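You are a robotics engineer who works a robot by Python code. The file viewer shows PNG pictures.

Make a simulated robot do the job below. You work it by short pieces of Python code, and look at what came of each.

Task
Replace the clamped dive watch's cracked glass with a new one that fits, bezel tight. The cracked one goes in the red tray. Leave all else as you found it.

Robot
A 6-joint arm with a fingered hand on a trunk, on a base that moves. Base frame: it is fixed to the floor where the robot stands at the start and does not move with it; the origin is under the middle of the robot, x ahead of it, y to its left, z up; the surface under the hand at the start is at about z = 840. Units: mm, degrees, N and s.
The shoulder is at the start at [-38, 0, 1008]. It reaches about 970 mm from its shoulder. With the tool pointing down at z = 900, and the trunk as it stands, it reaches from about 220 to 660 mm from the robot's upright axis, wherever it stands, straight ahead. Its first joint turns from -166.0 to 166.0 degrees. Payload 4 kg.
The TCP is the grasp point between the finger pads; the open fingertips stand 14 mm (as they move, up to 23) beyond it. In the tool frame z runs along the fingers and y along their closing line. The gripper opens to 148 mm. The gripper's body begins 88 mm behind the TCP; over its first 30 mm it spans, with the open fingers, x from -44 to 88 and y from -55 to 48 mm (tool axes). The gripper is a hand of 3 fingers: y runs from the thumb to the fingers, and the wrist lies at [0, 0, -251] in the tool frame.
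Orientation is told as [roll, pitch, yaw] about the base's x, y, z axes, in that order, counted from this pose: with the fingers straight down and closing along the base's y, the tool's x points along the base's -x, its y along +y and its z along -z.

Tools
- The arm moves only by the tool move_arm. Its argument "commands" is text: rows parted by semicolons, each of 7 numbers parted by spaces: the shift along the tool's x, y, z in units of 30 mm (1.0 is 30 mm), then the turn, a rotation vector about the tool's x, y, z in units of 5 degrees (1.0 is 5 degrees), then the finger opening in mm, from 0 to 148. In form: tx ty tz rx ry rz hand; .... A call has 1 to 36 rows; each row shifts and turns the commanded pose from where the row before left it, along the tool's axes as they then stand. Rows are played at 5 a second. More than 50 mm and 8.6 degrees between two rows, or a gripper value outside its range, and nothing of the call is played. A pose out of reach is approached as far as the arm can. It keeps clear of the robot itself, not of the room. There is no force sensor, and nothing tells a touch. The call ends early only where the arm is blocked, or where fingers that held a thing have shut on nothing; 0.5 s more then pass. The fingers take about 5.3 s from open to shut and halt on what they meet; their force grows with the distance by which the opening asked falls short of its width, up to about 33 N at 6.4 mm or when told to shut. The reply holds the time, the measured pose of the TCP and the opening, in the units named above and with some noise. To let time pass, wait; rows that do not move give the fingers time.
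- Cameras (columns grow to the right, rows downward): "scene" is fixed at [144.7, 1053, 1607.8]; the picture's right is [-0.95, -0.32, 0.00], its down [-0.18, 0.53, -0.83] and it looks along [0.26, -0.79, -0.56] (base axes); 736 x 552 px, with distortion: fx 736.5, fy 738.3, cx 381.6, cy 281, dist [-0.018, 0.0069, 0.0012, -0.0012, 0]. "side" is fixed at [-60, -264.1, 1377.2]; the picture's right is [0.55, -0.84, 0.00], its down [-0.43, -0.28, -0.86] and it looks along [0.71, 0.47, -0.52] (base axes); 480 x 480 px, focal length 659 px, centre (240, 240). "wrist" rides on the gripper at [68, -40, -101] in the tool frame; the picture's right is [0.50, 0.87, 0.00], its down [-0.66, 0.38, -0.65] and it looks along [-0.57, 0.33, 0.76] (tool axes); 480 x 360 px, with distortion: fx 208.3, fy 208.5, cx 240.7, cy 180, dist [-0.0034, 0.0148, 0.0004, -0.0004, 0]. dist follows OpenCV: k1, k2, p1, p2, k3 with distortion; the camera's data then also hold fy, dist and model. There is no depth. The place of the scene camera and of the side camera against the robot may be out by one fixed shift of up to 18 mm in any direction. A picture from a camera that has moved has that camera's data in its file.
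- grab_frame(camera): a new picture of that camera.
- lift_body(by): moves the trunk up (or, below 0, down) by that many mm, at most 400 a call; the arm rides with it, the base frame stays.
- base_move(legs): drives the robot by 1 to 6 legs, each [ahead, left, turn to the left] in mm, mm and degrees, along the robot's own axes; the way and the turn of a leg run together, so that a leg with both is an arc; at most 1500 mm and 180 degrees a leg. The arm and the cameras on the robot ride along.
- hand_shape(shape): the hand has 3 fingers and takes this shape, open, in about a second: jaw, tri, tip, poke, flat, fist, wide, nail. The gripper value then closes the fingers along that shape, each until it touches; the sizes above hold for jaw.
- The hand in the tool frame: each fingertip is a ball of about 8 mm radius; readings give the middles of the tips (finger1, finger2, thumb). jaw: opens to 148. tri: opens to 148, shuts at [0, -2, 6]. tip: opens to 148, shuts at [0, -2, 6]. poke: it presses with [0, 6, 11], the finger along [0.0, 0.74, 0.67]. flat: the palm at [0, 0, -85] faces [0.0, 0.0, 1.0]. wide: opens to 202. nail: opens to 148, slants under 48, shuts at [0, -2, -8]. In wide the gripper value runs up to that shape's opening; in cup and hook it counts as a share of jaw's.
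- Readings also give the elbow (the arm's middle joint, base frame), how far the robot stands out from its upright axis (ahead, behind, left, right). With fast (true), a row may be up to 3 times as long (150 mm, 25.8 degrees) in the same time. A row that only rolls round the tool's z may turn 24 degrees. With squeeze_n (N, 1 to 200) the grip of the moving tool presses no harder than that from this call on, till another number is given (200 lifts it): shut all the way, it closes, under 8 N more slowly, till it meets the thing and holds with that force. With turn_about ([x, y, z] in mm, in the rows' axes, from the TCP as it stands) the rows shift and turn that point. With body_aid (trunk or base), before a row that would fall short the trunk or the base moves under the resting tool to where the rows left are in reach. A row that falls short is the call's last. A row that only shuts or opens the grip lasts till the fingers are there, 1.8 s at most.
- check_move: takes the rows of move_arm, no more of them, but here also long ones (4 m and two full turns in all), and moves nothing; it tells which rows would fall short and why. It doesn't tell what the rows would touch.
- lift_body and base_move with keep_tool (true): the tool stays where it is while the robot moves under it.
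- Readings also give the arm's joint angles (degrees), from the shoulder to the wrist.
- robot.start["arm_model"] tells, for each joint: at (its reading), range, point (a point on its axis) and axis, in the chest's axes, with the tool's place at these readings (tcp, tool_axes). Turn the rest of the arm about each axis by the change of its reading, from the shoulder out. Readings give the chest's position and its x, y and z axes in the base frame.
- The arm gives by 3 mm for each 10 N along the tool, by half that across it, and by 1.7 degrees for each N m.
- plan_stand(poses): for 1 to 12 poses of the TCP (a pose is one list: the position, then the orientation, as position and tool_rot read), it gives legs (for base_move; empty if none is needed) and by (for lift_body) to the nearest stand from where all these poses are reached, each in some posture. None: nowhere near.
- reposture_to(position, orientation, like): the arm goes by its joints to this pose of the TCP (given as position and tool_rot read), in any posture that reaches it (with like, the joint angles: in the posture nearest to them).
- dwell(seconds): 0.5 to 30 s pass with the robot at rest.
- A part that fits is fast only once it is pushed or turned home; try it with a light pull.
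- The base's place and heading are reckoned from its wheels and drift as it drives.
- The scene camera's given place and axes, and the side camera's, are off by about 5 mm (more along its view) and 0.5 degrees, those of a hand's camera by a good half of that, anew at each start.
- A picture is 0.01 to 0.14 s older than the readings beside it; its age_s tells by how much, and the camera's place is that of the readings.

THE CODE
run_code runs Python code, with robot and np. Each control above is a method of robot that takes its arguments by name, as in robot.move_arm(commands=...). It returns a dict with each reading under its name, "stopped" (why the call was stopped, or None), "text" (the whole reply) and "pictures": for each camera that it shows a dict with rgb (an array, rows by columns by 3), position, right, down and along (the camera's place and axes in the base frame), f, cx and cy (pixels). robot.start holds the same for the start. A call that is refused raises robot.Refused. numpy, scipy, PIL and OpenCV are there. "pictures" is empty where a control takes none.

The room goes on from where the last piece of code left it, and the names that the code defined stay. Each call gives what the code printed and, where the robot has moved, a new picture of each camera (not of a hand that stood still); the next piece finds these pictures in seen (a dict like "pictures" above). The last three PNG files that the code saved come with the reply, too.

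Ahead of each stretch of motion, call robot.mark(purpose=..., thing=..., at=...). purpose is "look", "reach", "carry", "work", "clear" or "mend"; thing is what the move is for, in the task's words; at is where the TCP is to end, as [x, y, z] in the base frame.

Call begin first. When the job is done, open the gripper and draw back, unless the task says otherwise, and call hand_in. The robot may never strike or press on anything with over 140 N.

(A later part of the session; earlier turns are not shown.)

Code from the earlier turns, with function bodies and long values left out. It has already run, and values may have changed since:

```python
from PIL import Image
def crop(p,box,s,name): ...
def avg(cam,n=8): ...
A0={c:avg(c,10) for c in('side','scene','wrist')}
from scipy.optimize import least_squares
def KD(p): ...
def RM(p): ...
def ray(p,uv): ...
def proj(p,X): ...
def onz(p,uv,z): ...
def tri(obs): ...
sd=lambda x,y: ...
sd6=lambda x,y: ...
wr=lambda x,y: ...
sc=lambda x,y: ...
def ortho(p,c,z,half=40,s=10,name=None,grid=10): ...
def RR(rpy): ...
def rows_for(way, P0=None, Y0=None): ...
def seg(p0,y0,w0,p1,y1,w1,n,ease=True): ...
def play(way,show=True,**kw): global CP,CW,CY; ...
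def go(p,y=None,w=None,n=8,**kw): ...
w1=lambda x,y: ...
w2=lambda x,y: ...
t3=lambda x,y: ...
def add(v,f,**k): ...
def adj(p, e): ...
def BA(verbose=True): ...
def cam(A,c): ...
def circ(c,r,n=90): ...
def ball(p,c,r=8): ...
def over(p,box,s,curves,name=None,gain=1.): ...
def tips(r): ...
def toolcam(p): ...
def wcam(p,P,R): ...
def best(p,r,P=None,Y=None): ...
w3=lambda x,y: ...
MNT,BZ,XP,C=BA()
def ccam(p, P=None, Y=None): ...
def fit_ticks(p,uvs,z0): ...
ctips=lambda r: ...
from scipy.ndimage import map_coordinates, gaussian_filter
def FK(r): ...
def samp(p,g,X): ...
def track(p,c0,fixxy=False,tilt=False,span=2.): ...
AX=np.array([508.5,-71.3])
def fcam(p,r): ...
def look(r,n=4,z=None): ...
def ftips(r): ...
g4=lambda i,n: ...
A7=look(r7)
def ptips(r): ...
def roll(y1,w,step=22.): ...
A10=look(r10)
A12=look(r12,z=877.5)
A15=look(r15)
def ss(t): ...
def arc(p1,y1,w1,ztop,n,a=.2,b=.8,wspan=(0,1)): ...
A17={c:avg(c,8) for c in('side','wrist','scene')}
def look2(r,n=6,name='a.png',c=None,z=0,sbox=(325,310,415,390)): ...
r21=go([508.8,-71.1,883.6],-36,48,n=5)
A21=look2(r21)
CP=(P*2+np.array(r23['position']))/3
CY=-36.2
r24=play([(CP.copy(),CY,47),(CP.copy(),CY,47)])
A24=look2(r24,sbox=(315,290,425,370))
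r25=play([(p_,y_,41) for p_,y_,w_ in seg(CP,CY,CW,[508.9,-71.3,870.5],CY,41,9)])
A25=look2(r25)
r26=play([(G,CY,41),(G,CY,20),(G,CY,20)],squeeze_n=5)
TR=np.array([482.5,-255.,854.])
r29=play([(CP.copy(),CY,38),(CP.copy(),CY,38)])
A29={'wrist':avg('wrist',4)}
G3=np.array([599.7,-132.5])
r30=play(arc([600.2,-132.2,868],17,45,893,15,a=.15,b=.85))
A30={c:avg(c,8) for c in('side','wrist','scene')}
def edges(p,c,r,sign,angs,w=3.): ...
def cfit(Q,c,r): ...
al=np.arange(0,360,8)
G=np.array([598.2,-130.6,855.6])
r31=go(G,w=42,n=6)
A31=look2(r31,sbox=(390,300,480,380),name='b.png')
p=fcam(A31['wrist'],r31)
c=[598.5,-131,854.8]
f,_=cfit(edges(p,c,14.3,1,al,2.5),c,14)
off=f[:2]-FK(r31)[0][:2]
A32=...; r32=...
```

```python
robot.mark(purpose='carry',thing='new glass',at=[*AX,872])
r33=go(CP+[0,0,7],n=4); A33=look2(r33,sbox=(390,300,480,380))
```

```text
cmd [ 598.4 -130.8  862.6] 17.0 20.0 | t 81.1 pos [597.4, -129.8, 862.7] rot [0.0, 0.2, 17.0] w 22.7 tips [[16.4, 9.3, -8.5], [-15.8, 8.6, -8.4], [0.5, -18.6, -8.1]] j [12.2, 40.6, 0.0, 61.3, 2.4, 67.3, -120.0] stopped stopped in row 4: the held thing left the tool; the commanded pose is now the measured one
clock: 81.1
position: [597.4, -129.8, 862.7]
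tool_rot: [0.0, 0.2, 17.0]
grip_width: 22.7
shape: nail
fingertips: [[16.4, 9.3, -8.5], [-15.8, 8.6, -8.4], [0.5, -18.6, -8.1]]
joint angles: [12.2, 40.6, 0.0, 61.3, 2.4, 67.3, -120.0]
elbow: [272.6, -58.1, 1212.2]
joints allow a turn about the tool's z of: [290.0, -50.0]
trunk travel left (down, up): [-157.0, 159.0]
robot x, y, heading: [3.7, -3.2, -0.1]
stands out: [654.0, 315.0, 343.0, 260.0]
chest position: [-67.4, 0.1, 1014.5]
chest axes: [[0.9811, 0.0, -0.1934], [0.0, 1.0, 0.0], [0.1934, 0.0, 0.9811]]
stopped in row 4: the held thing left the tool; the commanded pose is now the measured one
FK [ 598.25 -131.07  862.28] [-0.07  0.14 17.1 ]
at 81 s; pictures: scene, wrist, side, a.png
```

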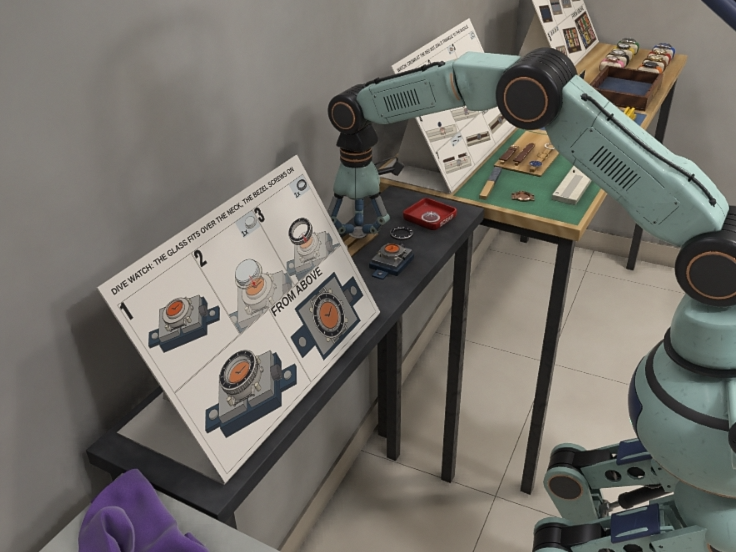

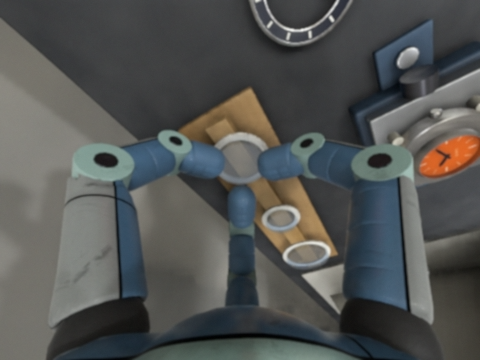

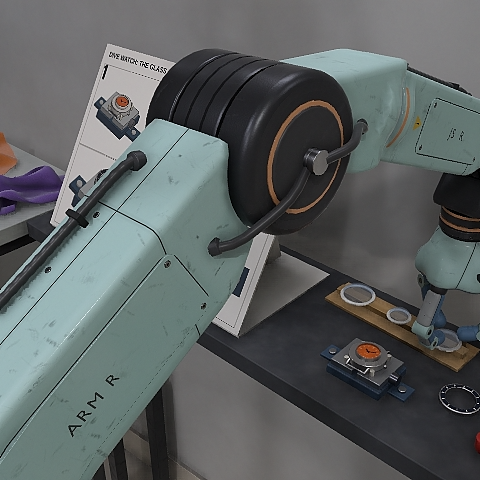

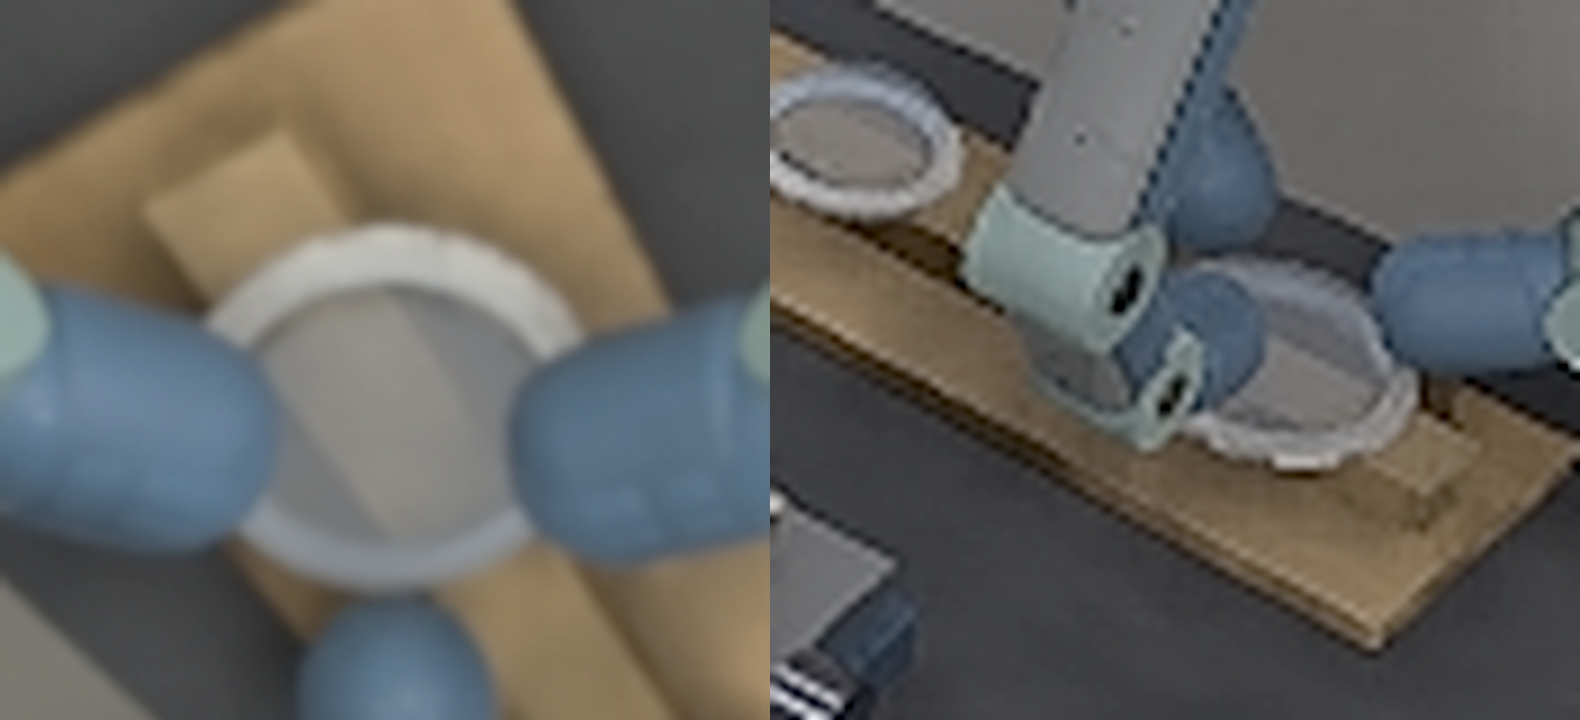

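```python
P,e=FK(r33); CP=(2*P+np.array(r33['position'])+np.array([598.4,-130.8,862.6]))/4; CY=17.05; print(CP)
print('stands out',r25['stands out'],r25['position'],r26['stands out'],r26['position'])
ims=[]
for A,r in((A31,r31),(A32,r32)):
    p=cam(A,'side'); T=ftips(r); ims.append(over(p,(415,315,480,370),12,[ball(p,T[2]),ball(p,T[0]),circ([598.5,-131.5,853.5],19),circ([598.5,-131.5,861],16)],None,1.5))
Image.fromarray(np.hstack(ims)).save('a.png')
p=fcam(A33['wrist'],r33); c=[597,-132,854.8]; print(cfit(edges(p,c,14.3,1,np.r_[195:260:5,0:110:5],2.5),c,14))
ortho(p,[597,-132],853.5,45,10,'b.png')
over(cam(A0,'scene'),(270,280,500,552),4,[],'c.png',1.5)
```

```text
[ 598.07 -130.68  862.46]
stands out [589.0, 315.0, 343.0, 260.0] [509.4, -72.2, 870.9] [582.0, 315.0, 343.0, 260.0] [507.1, -71.1, 871.0]
(array([ 597.41, -132.29,   14.81]), 0.11)
at 81 s; pictures: a.png, b.png, c.png
```

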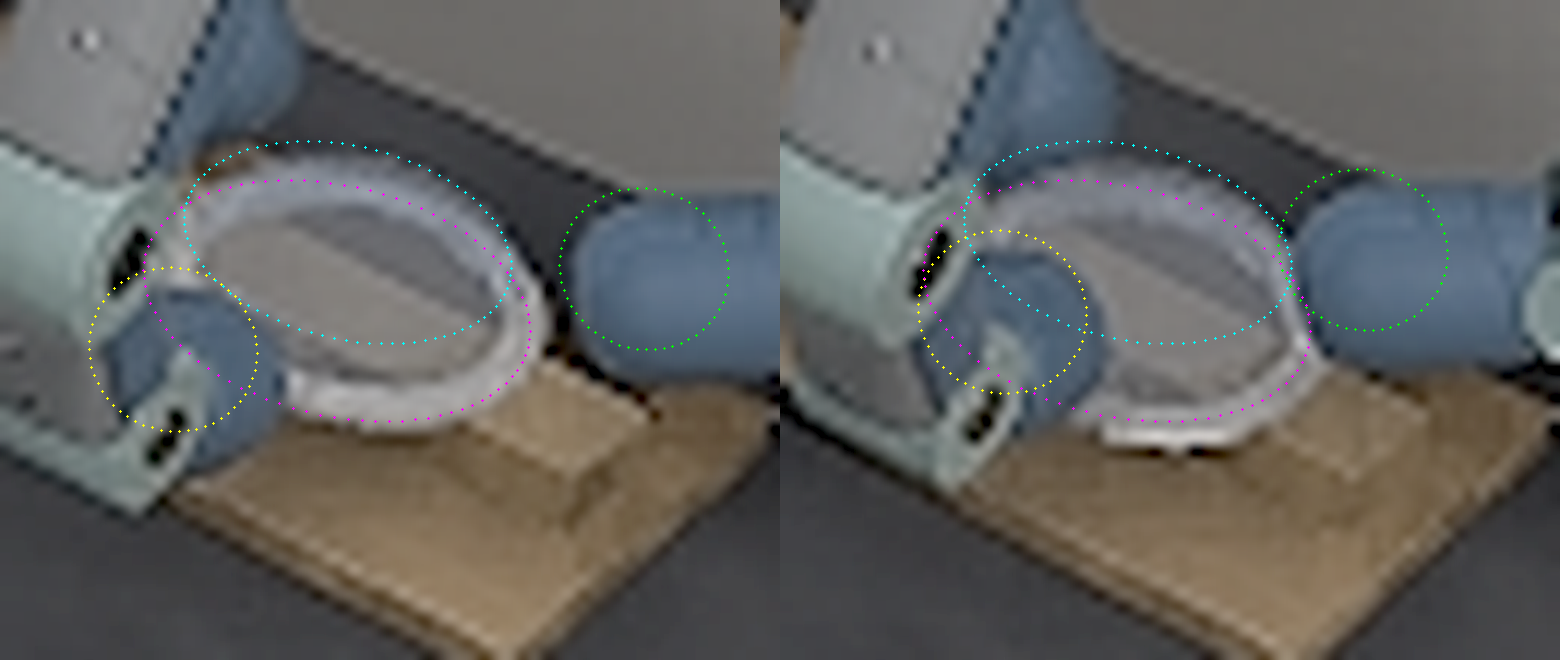

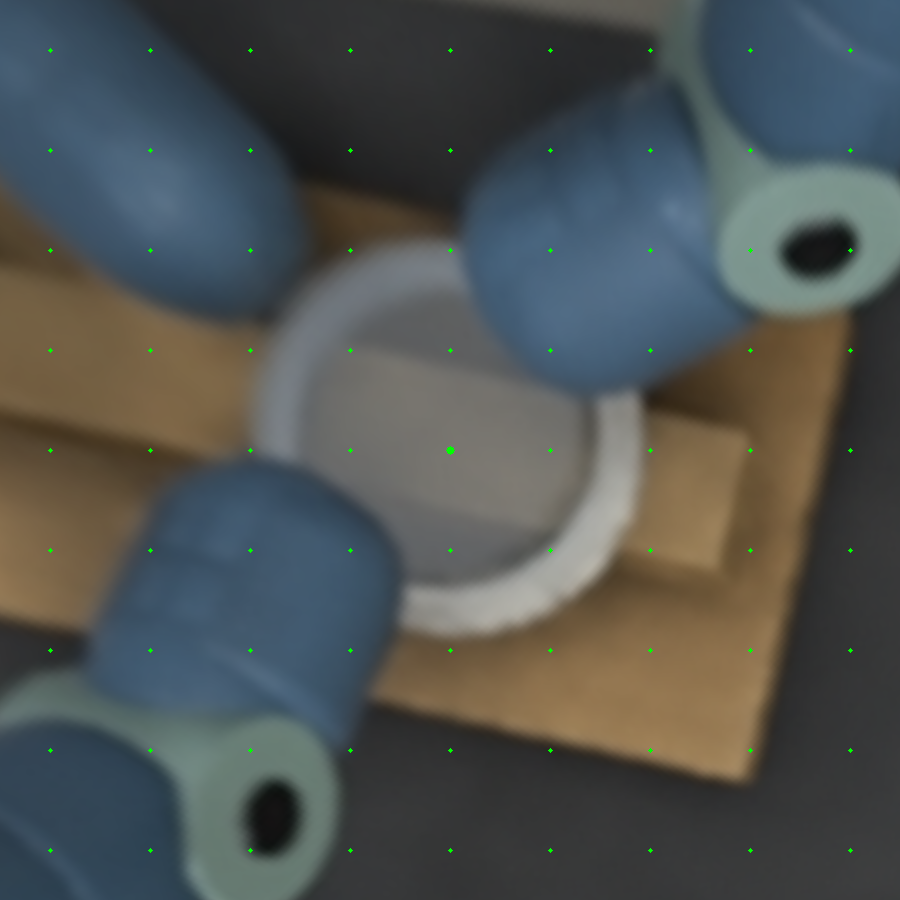

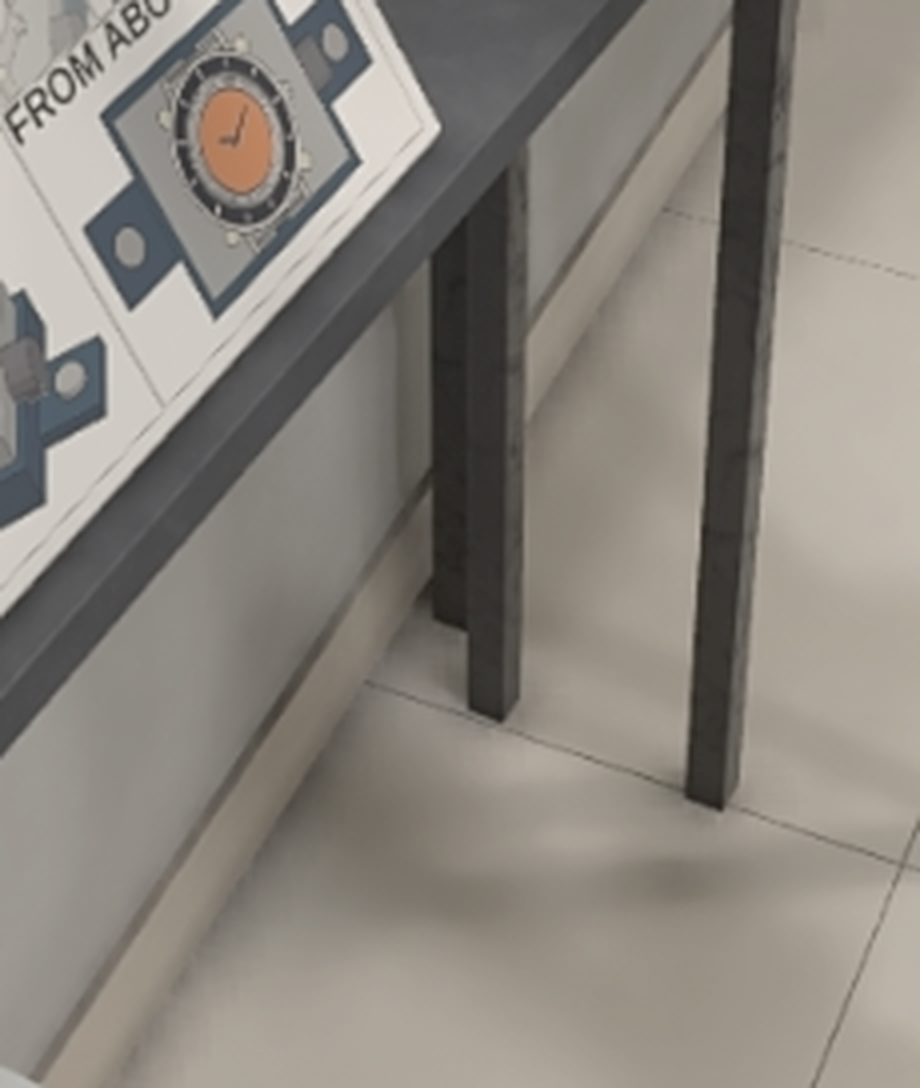

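```python
G=np.array([597.3,-131.8,851.9])
robot.mark(purpose='mend',thing='new glass',at=list(G))
r34=play([(CP.copy(),CY,45)]+seg(CP,CY,45,G,CY,45,5)); A34=look2(r34,sbox=(390,300,480,380),name='b.png')
p=fcam(A34['wrist'],r34);c=[597.4,-132.3,854.8]; f,_=cfit(edges(p,c,14.3,1,al,2.5),c,14); off=f[:2]-FK(r34)[0][:2]; print(f,off)
if np.linalg.norm(off)<2.5:
    G[:2]+=off*.8; G[2]+=np.clip(852-FK(r34)[0][2],-1,1)*.6
    r35=play([(G,CY,45),(G,CY,26),(G,CY,26),(G,CY,26)],squeeze_n=5); A35=look2(r35,sbox=(390,300,480,380))
```

```text
cmd [ 597.3 -131.8  851.9] 17.0 45.0 | t 83.1 pos [597.7, -132.1, 850.1] rot [0.0, 0.2, 17.0] w 46.1 tips [[26.1, 14.9, -8.5], [-25.5, 15.3, -7.9], [0.9, -29.8, -8.0]] j [12.3, 41.1, 0.0, 62.2, 2.4, 65.9, -120.2] stopped None
FK [ 597.28 -132.59  851.45] [-0.11  0.16 17.15]
[ 597.57 -132.61   14.8 ] [ 0.29 -0.02]
cmd [ 597.54 -131.82  852.23] 17.0 26 | t 84.6 pos [596.9, -132.5, 852.6] rot [0.0, 0.1, 17.0] w 31.8 tips [[18.9, 11.1, -8.9], [-20.0, 11.0, -8.4], [0.0, -24.2, -9.6]] j [12.3, 41.0, 0.0, 62.0, 2.4, 66.1, -120.2] stopped None
FK [ 597.83 -132.52  853.91] [-0.16  0.06 17.16]
at 85 s; pictures: scene, wrist, side, b.png, a.png
```

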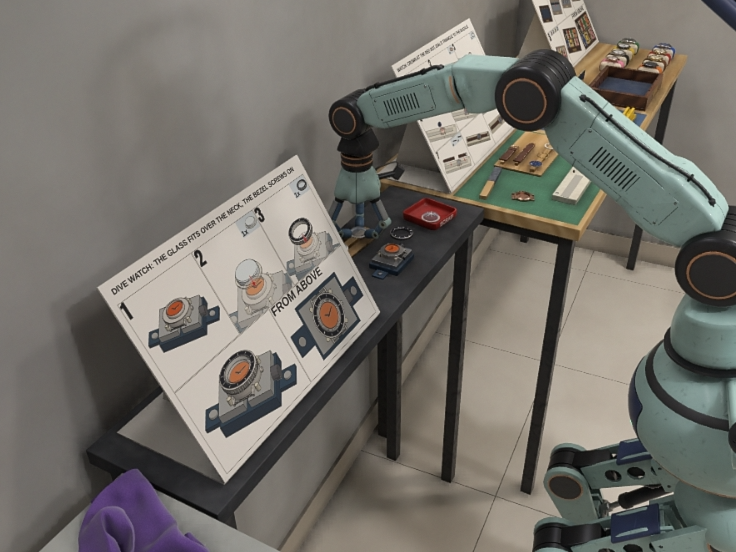

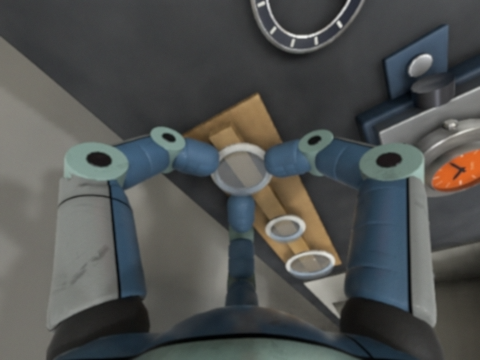

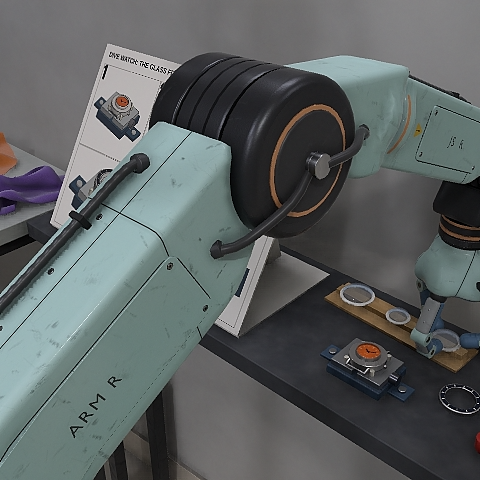

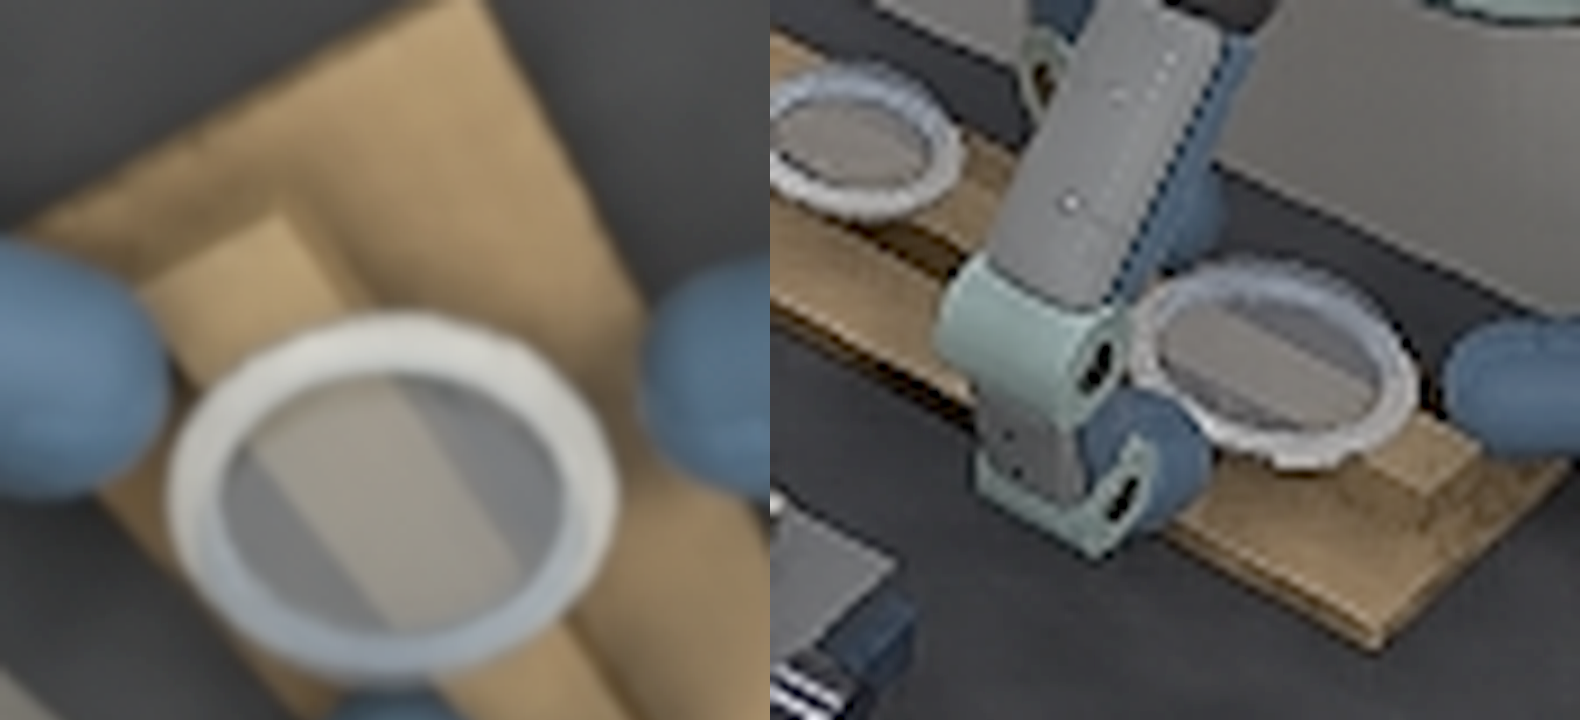

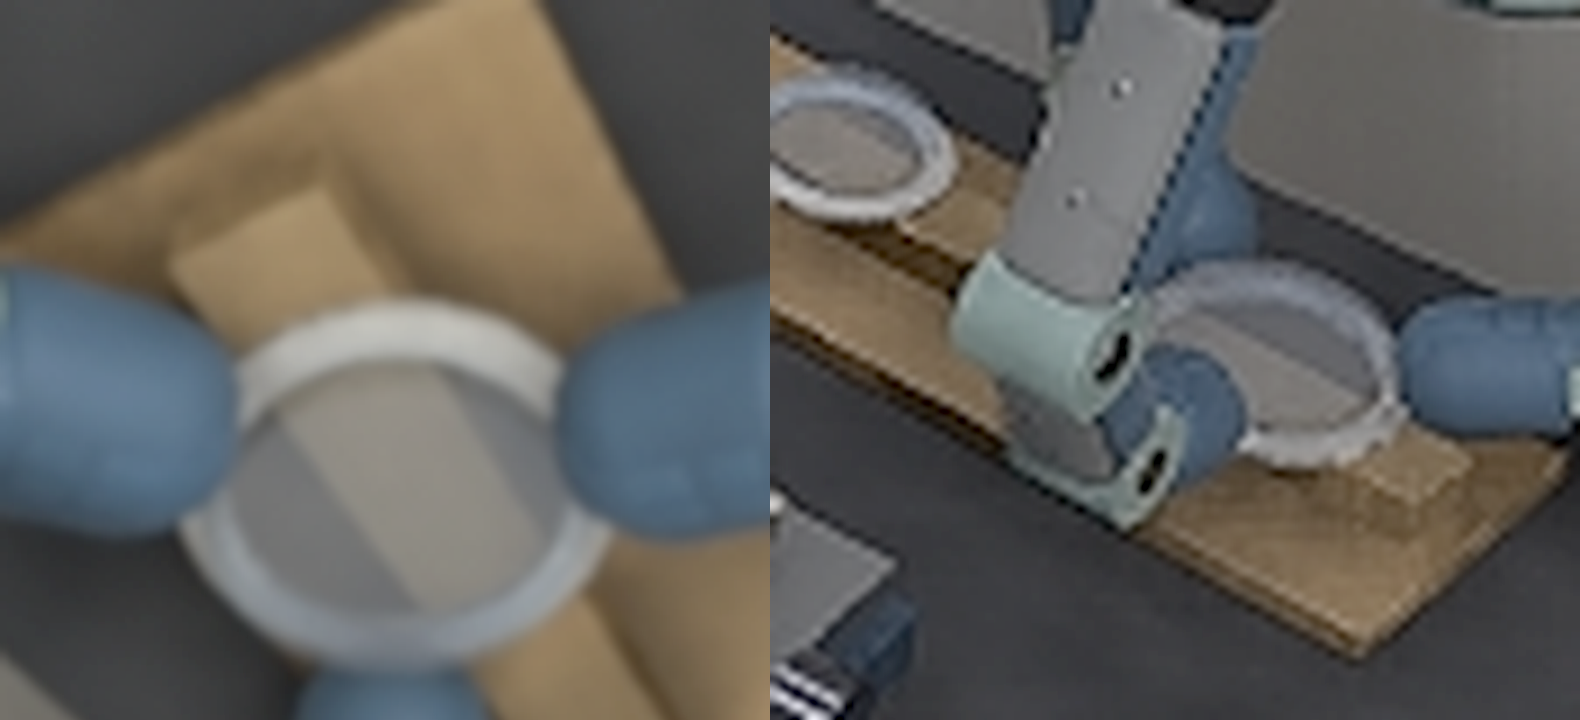

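```python
robot.mark(purpose='carry',thing='new glass',at=[*AX,872])
r36=go(CP+[0,0,8],n=4); A36=look2(r36,sbox=(390,300,480,380))
```

```text
cmd [ 597.54 -131.82  860.23] 17.0 26.0 | t 85.8 pos [599.6, -132.4, 860.2] rot [0.0, 0.2, 17.0] w 30.6 tips [[19.8, 11.5, -8.0], [-18.7, 10.8, -9.2], [0.0, -24.2, -9.6]] j [12.3, 40.8, 0.0, 61.2, 2.4, 67.2, -120.1] stopped None
FK [ 598.63 -132.39  860.57] [-0.09  0.15 17.1 ]
at 86 s; pictures: scene, wrist, side, a.png
```

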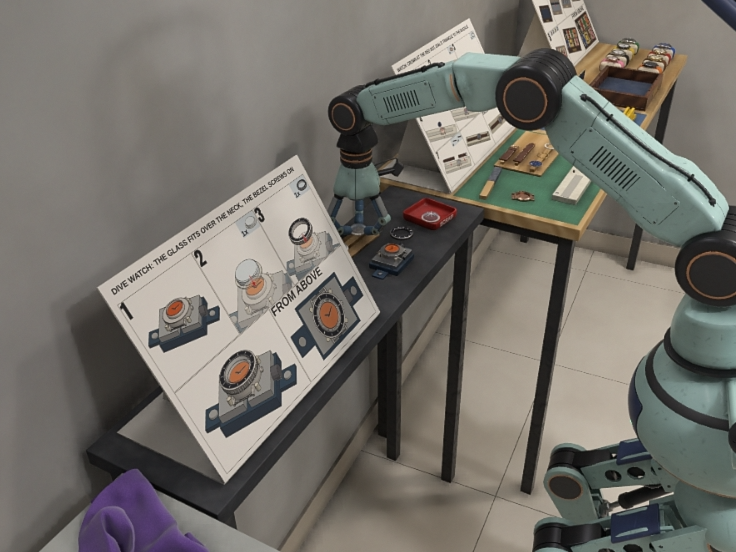

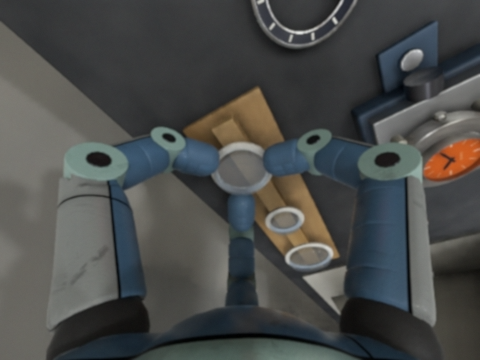

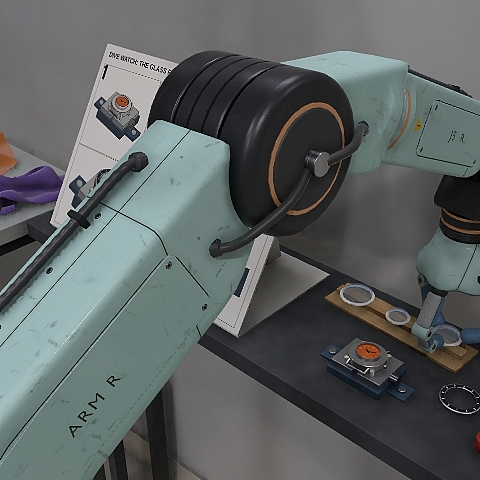

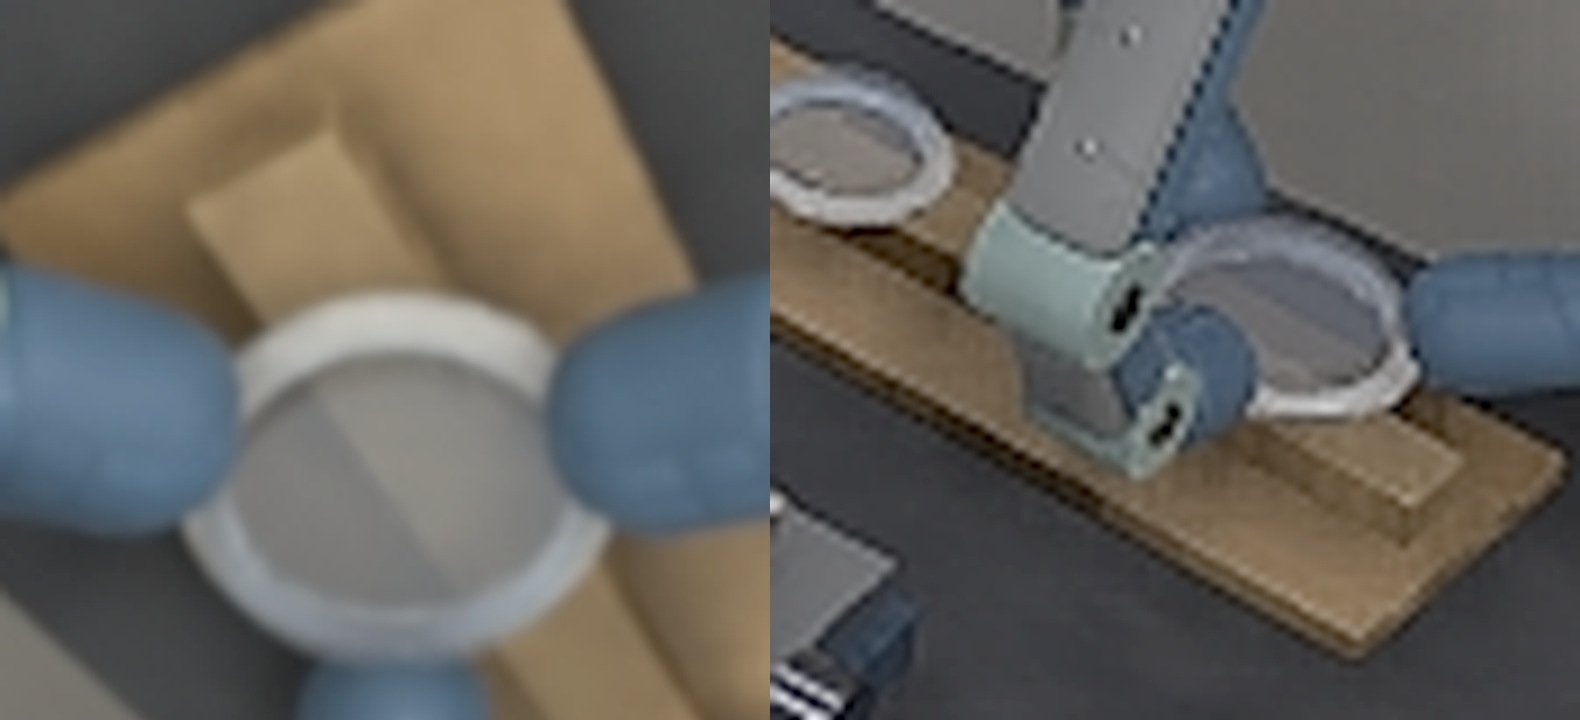

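```python
robot.mark(purpose='carry',thing='new glass',at=[*AX,872])
r37=play(arc([508.5,-71.0,878.5],-11,26,889,13,a=.15,b=.85)); A37=look2(r37,n=10)
```

```text
cmd [508.5 -71.  878.5] -11.0 26.0 | t 88.6 pos [509.0, -72.6, 878.1] rot [-0.1, 0.3, -11.1] w 30.4 tips [[20.4, 10.4, -8.8], [-18.7, 10.8, -9.2], [0.0, -24.2, -9.6]] j [8.0, 23.9, 0.0, 89.5, 1.8, 55.7, -87.8] stopped None
FK [508.81 -72.21 878.95] [ -0.06   0.13 -11.06]
at 89 s; pictures: scene, wrist, side, a.png
```

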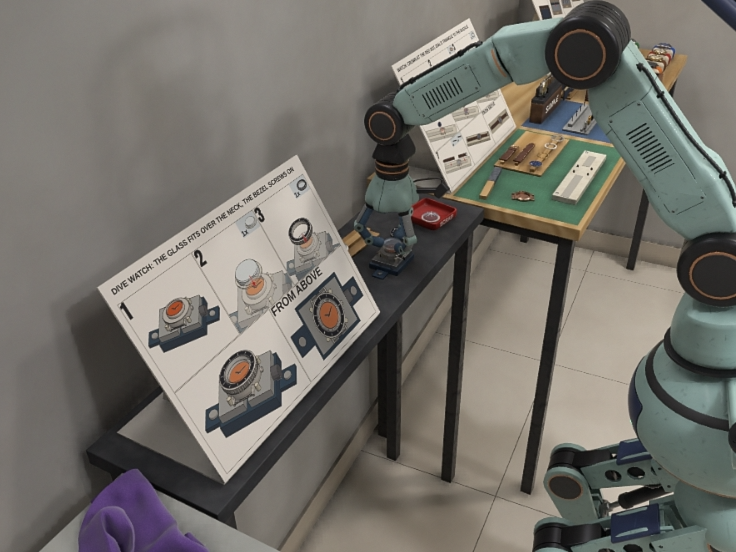

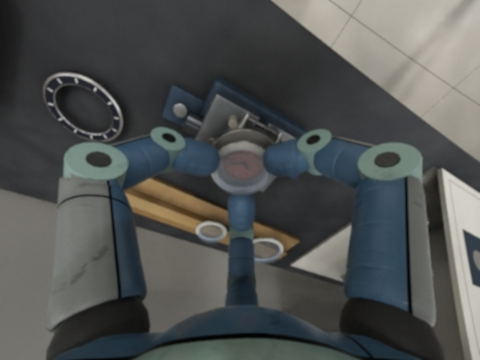

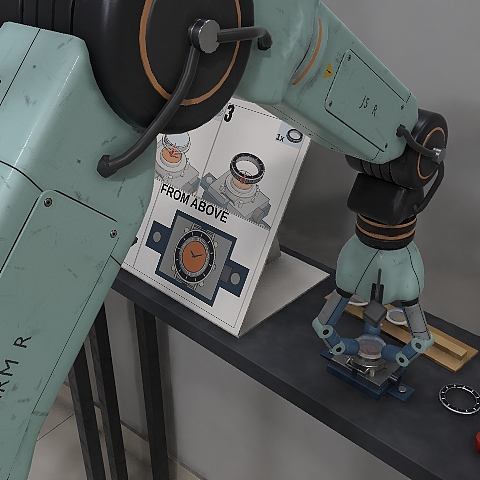

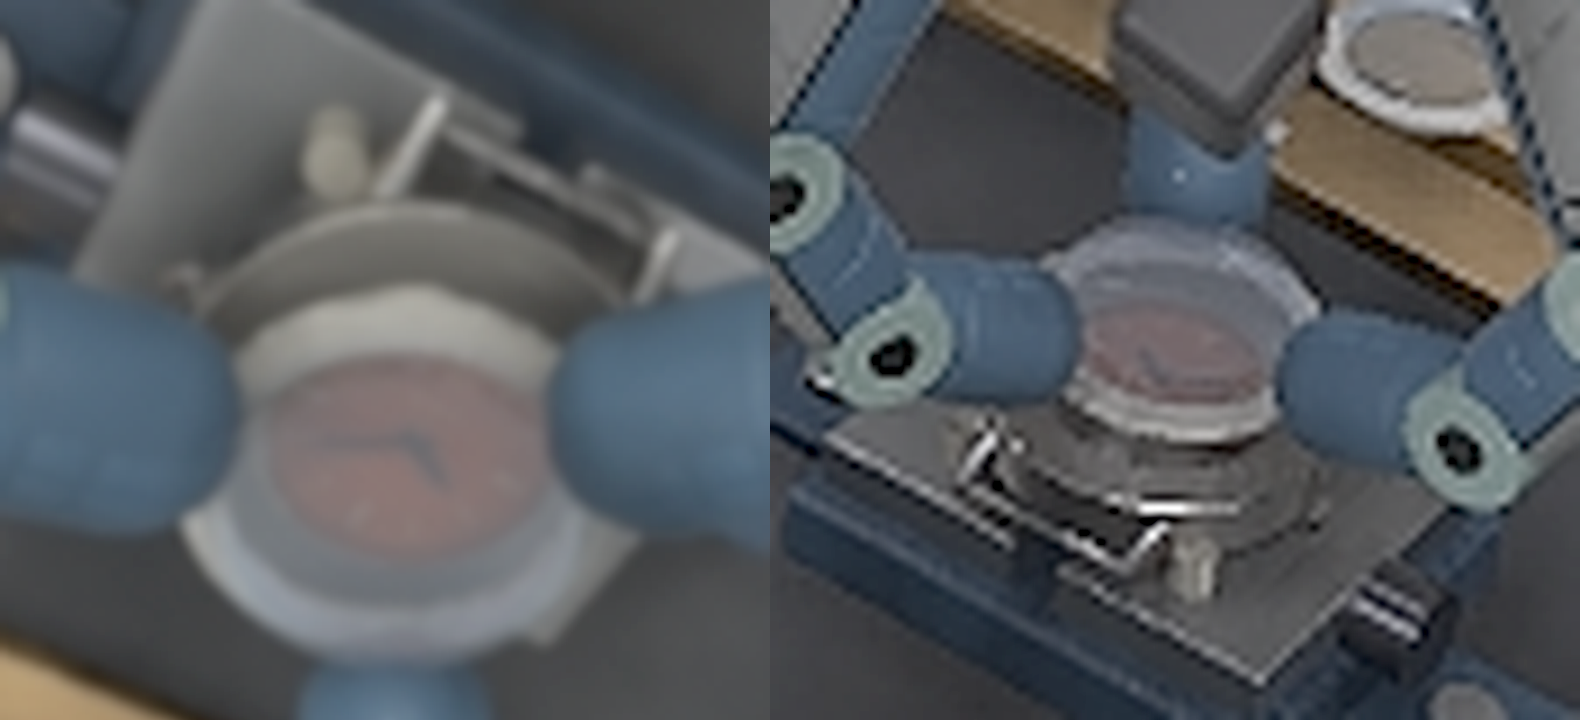

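```python
def dial(p,z=872.5,c=None,angs=al):
    q=dict(p); g=p['rgb'].astype(float); d=g[...,0]-g[...,2]; q['rgb']=np.dstack([d]*3); c=np.r_[AX if c is None else c,z]
    return cfit(edges(q,c,13,-1,angs,3),c,13)
for A in (A7,A10,A12,A15):
    p=fcam(A['wrist'],A['r']); b,_=track(p,np.r_[AX,876.5]); print('cal',dial(p),b[:3])
for A in (A21,A24,A25): print('cal',dial(fcam(A['wrist'],A['r'])))
def inhand(A,dz=0.):
    r=A['r'];P,e=FK(r);p=fcam(A['wrist'],r);c=P+[0,0,dz]; an=e[2]+np.r_[180:245:4,-55:116:4]
    fi=cfit(edges(p,c,14.5,1,an,2.),c,14); fo=cfit(edges(p,c,19.3,-1,e[2]+np.r_[180:245:4,-50:10:4,52:112:4],2.),c,19)
    return fi[0]-np.r_[P[:2],0],fi[1],fo[0]-np.r_[P[:2],0],fo[1]
for A in(A35,A36,A37):
    for dz in(-1,0,1): print(dz,inhand(A,dz))
p=fcam(A37['wrist'],r37); print('dial',dial(p,angs=np.r_[-60:100:5]),dial(p),FK(r37)[0])
P=FK(r37)[0]
ia=over(cam(A37,'side'),(342,325,398,378),14,[circ(np.r_[BZ[:2],P[2]-1.7],19),circ(np.r_[BZ[:2],P[2]+.8],19)],None,1.4)
ib=over(cam(A17,'side'),(342,325,398,378),14,[circ(np.r_[BZ[:2],869.5],19),circ(np.r_[BZ[:2],872],19)],None,1.4)
Image.fromarray(np.hstack([ia,ib])).save('a.png')
```

```text
cal (array([508.17, -70.43,  12.95]), 0.23) [507.85 -70.45 875.89]
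cal (array([507.82, -71.58,  12.9 ]), 0.22) [507.93 -71.86 876.53]
cal (array([508.24, -70.77,  13.06]), 0.15) [507.7  -70.76 876.89]
cal (array([508.01, -70.58,  13.01]), 0.24) [508.01 -71.   877.2 ]
cal (array([508.26, -70.56,  12.99]), 0.2)
cal (array([509.63, -69.81,  13.1 ]), 0.18)
cal (array([508.82, -69.82,  13.06]), 0.19)
-1 (array([ 1.14,  1.66, 15.06]), 0.06, array([ 1.16,  1.54, 20.06]), 0.14)
0 (array([ 0.6 ,  1.15, 14.97]), 0.07, array([ 0.7 ,  1.03, 19.9 ]), 0.17)
1 (array([ 0.08,  0.72, 14.92]), 0.11, array([ 0.23,  0.54, 19.72]), 0.2)
-1 (array([ 0.48,  1.05, 14.86]), 0.18, array([ 0.68,  0.98, 20.06]), 0.05)
0 (array([-0.06,  0.52, 14.72]), 0.16, array([ 0.19,  0.48, 19.93]), 0.11)
1 (array([-0.62, -0.1 , 14.54]), 0.18, array([-0.33, -0.06, 19.76]), 0.15)
-1 (array([ 1.13,  0.13, 14.74]), 0.19, array([ 0.98,  0.36, 20.04]), 0.16)
0 (array([ 0.38,  0.04, 14.66]), 0.2, array([ 0.35,  0.31, 20.01]), 0.2)
1 (array([-0.37, -0.24, 14.51]), 0.24, array([-0.29,  0.46, 20.08]), 0.14)
dial (array([509.24, -70.63,  13.03]), 0.34) (array([509.94, -70.42,  12.6 ]), 0.38) [508.81 -72.21 878.95]
at 89 s; pictures: a.png
```

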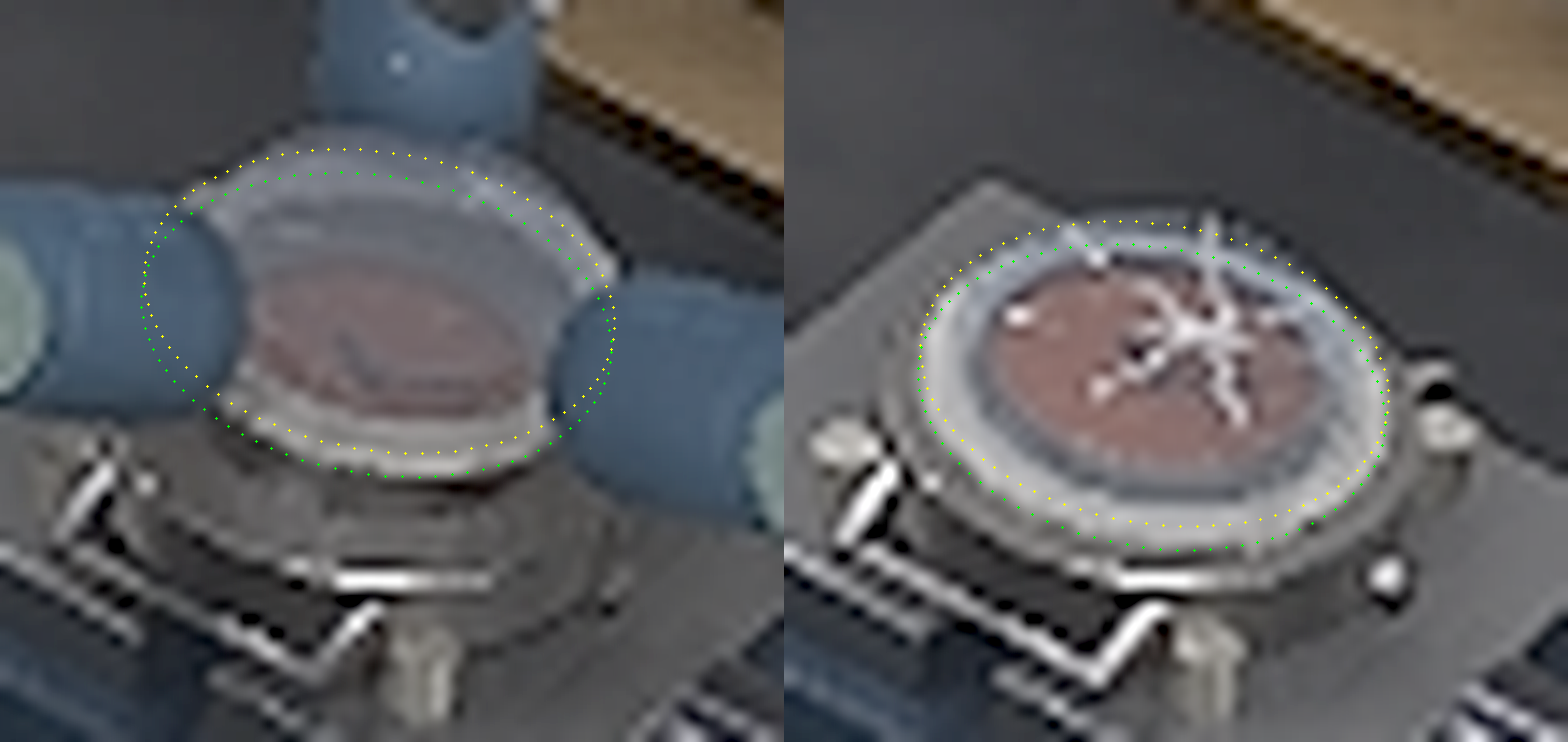

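```python
def gcheck(r,dzb=-1.7):
    A=look2(r,n=10,name='b.png'); p=fcam(A['wrist'],r); P=FK(r)[0]; print('inhand',inhand(A)); print('dial-FK',dial(p,873)[0]-np.r_[P[:2],0],dial(p,873,angs=np.r_[-60:100:5])[0]-np.r_[P[:2],0])
    ia=over(cam(A,'side'),(342,325,398,378),14,[circ(np.r_[BZ[:2],P[2]+dzb],19),circ(np.r_[BZ[:2],869.5],19)],None,1.4)
    ib=over(cam(A17,'side'),(342,325,398,378),14,[circ(np.r_[BZ[:2],869.5],19)],None,1.4)
    Image.fromarray(np.hstack([ia,ib])).save('a.png'); return A
robot.mark(purpose='carry',thing='new glass',at=[508.2,-70,870])
r38=go([508.2,-69.9,875.5],n=3); A38=gcheck(r38)
```

```text
cmd [508.2 -69.9 875.5] -11.0 26.0 | t 89.3 pos [508.5, -70.1, 874.7] rot [0.0, 0.3, -11.1] w 30.3 tips [[19.1, 10.4, -9.3], [-20.1, 9.8, -8.4], [0.0, -24.2, -9.6]] j [7.9, 24.1, 0.0, 89.7, 1.8, 55.3, -87.7] stopped None
FK [508.86 -71.32 875.93] [ -0.05   0.13 -11.08]
inhand (array([ 0.74,  0.31, 14.9 ]), 0.15, array([ 0.4 ,  0.13, 19.83]), 0.09)
dial-FK [ 0.21  0.91 12.7 ] [-2.15  0.33 14.06]
at 89 s; pictures: scene, wrist, side, b.png, a.png
```

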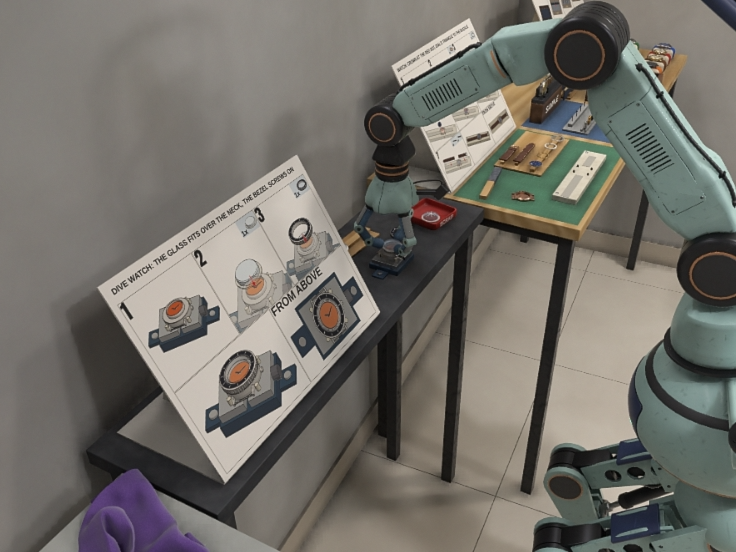

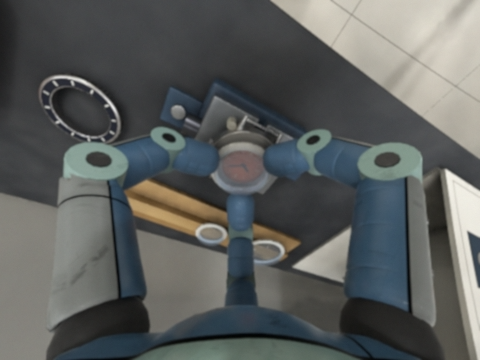

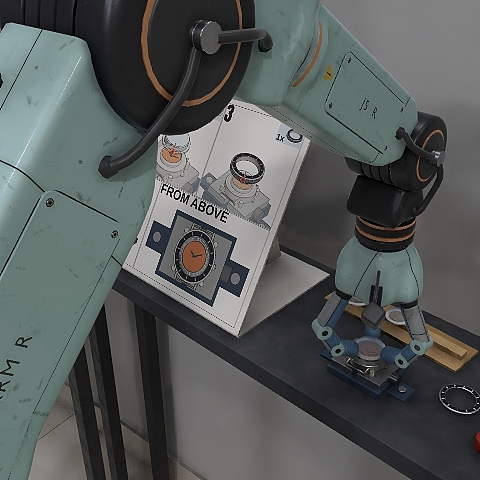

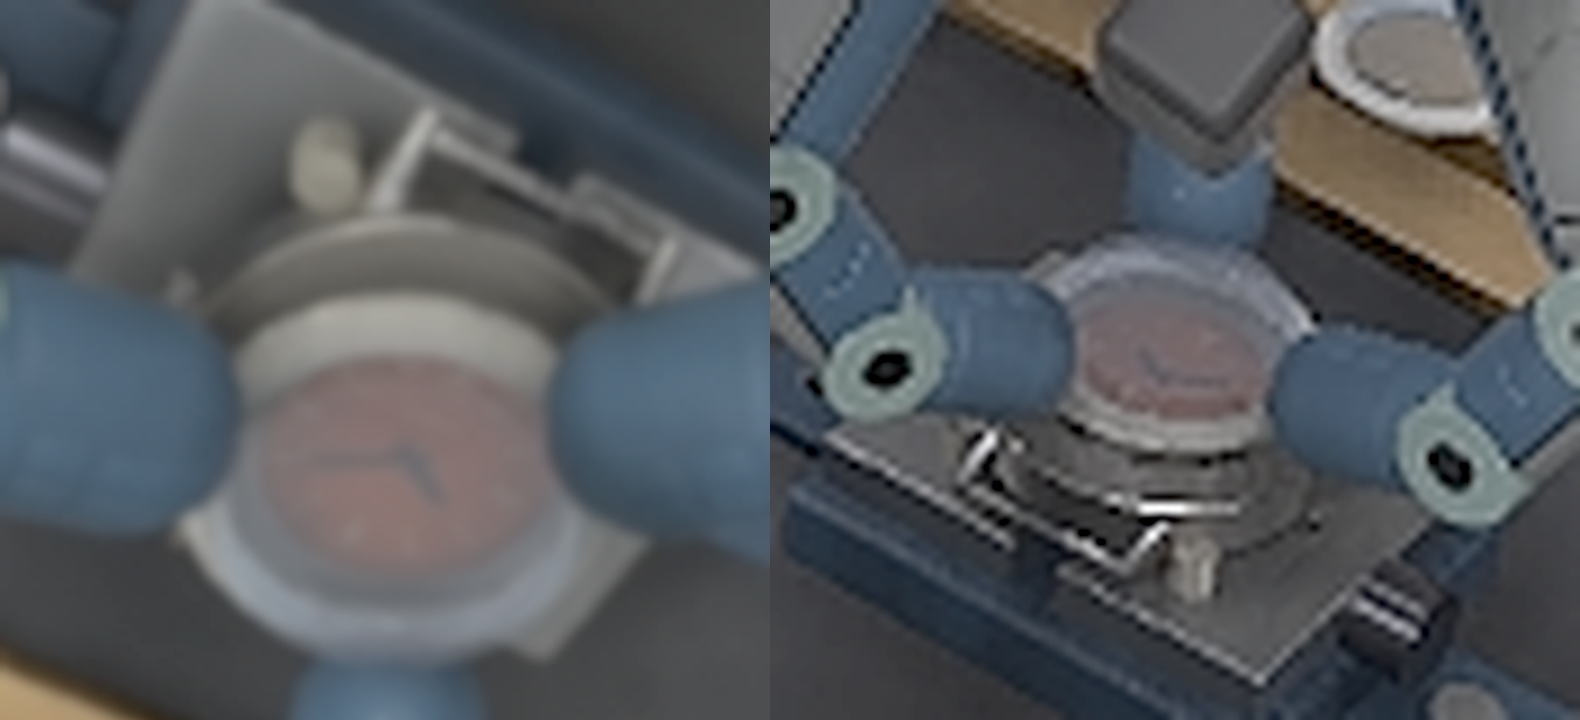

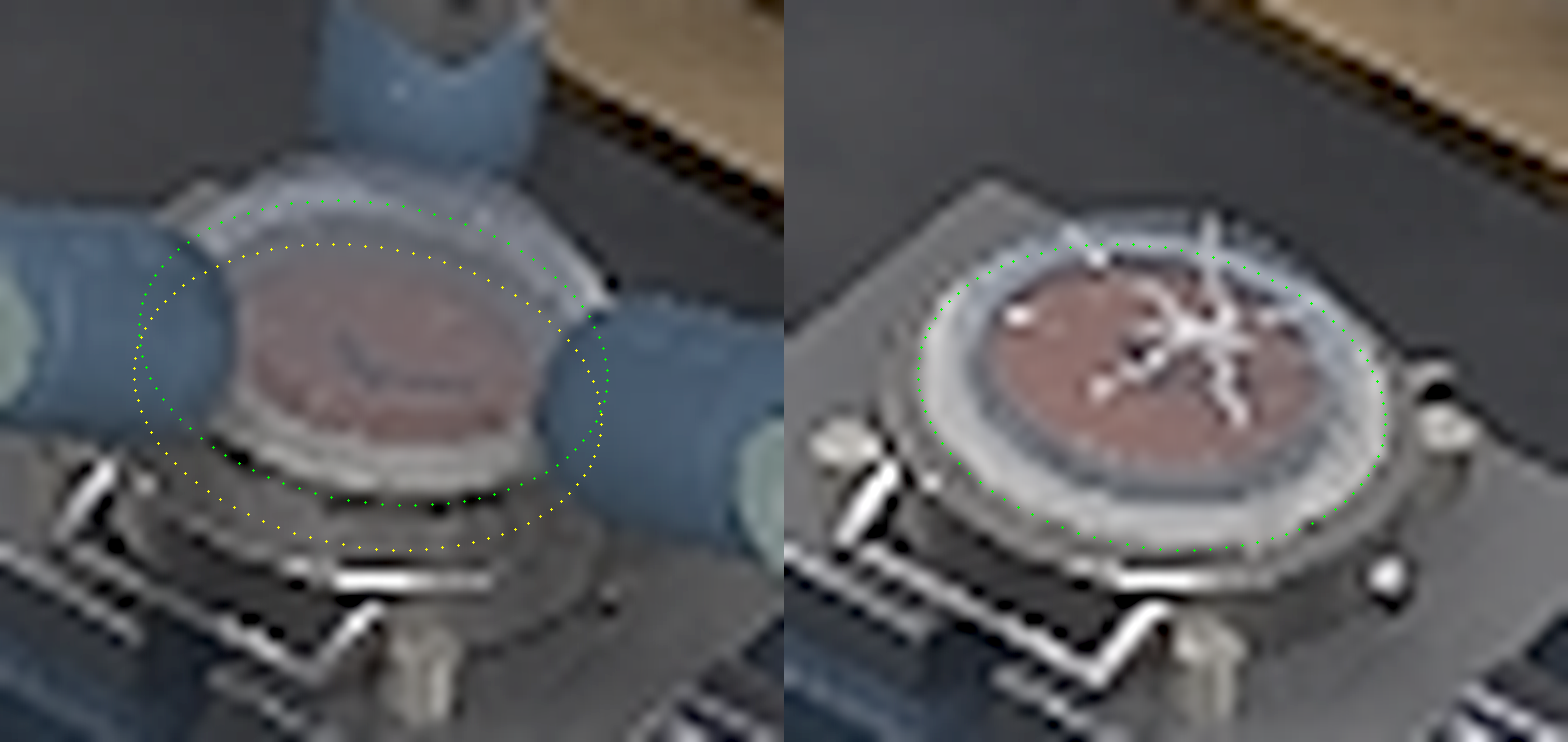

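```python
G=np.array([507.6,-69.3,870.])
robot.mark(purpose='carry',thing='new glass',at=list(G))
r39=play([(np.r_[G[:2],z],CY,26) for z in(875.2,874.3,873.2,872,871,870)]); A39=gcheck(r39)
```

```text
cmd [507.6 -69.3 870. ] -11.0 26 | t 90.7 pos [507.9, -71.3, 870.3] rot [0.0, 0.3, -11.1] w 30.3 tips [[19.1, 10.4, -9.3], [-20.1, 9.8, -8.4], [0.0, -24.2, -9.6]] j [7.8, 24.4, 0.0, 90.2, 1.8, 54.5, -87.7] stopped None
FK [508.09 -70.43 870.41] [ -0.05   0.14 -11.  ]
inhand (array([ 0.93,  0.38, 15.02]), 0.2, array([ 0.77,  0.07, 19.99]), 0.12)
dial-FK [ 0.23  0.19 13.09] [ 0.02  0.11 13.21]
at 91 s; pictures: scene, wrist, side, b.png, a.png
```

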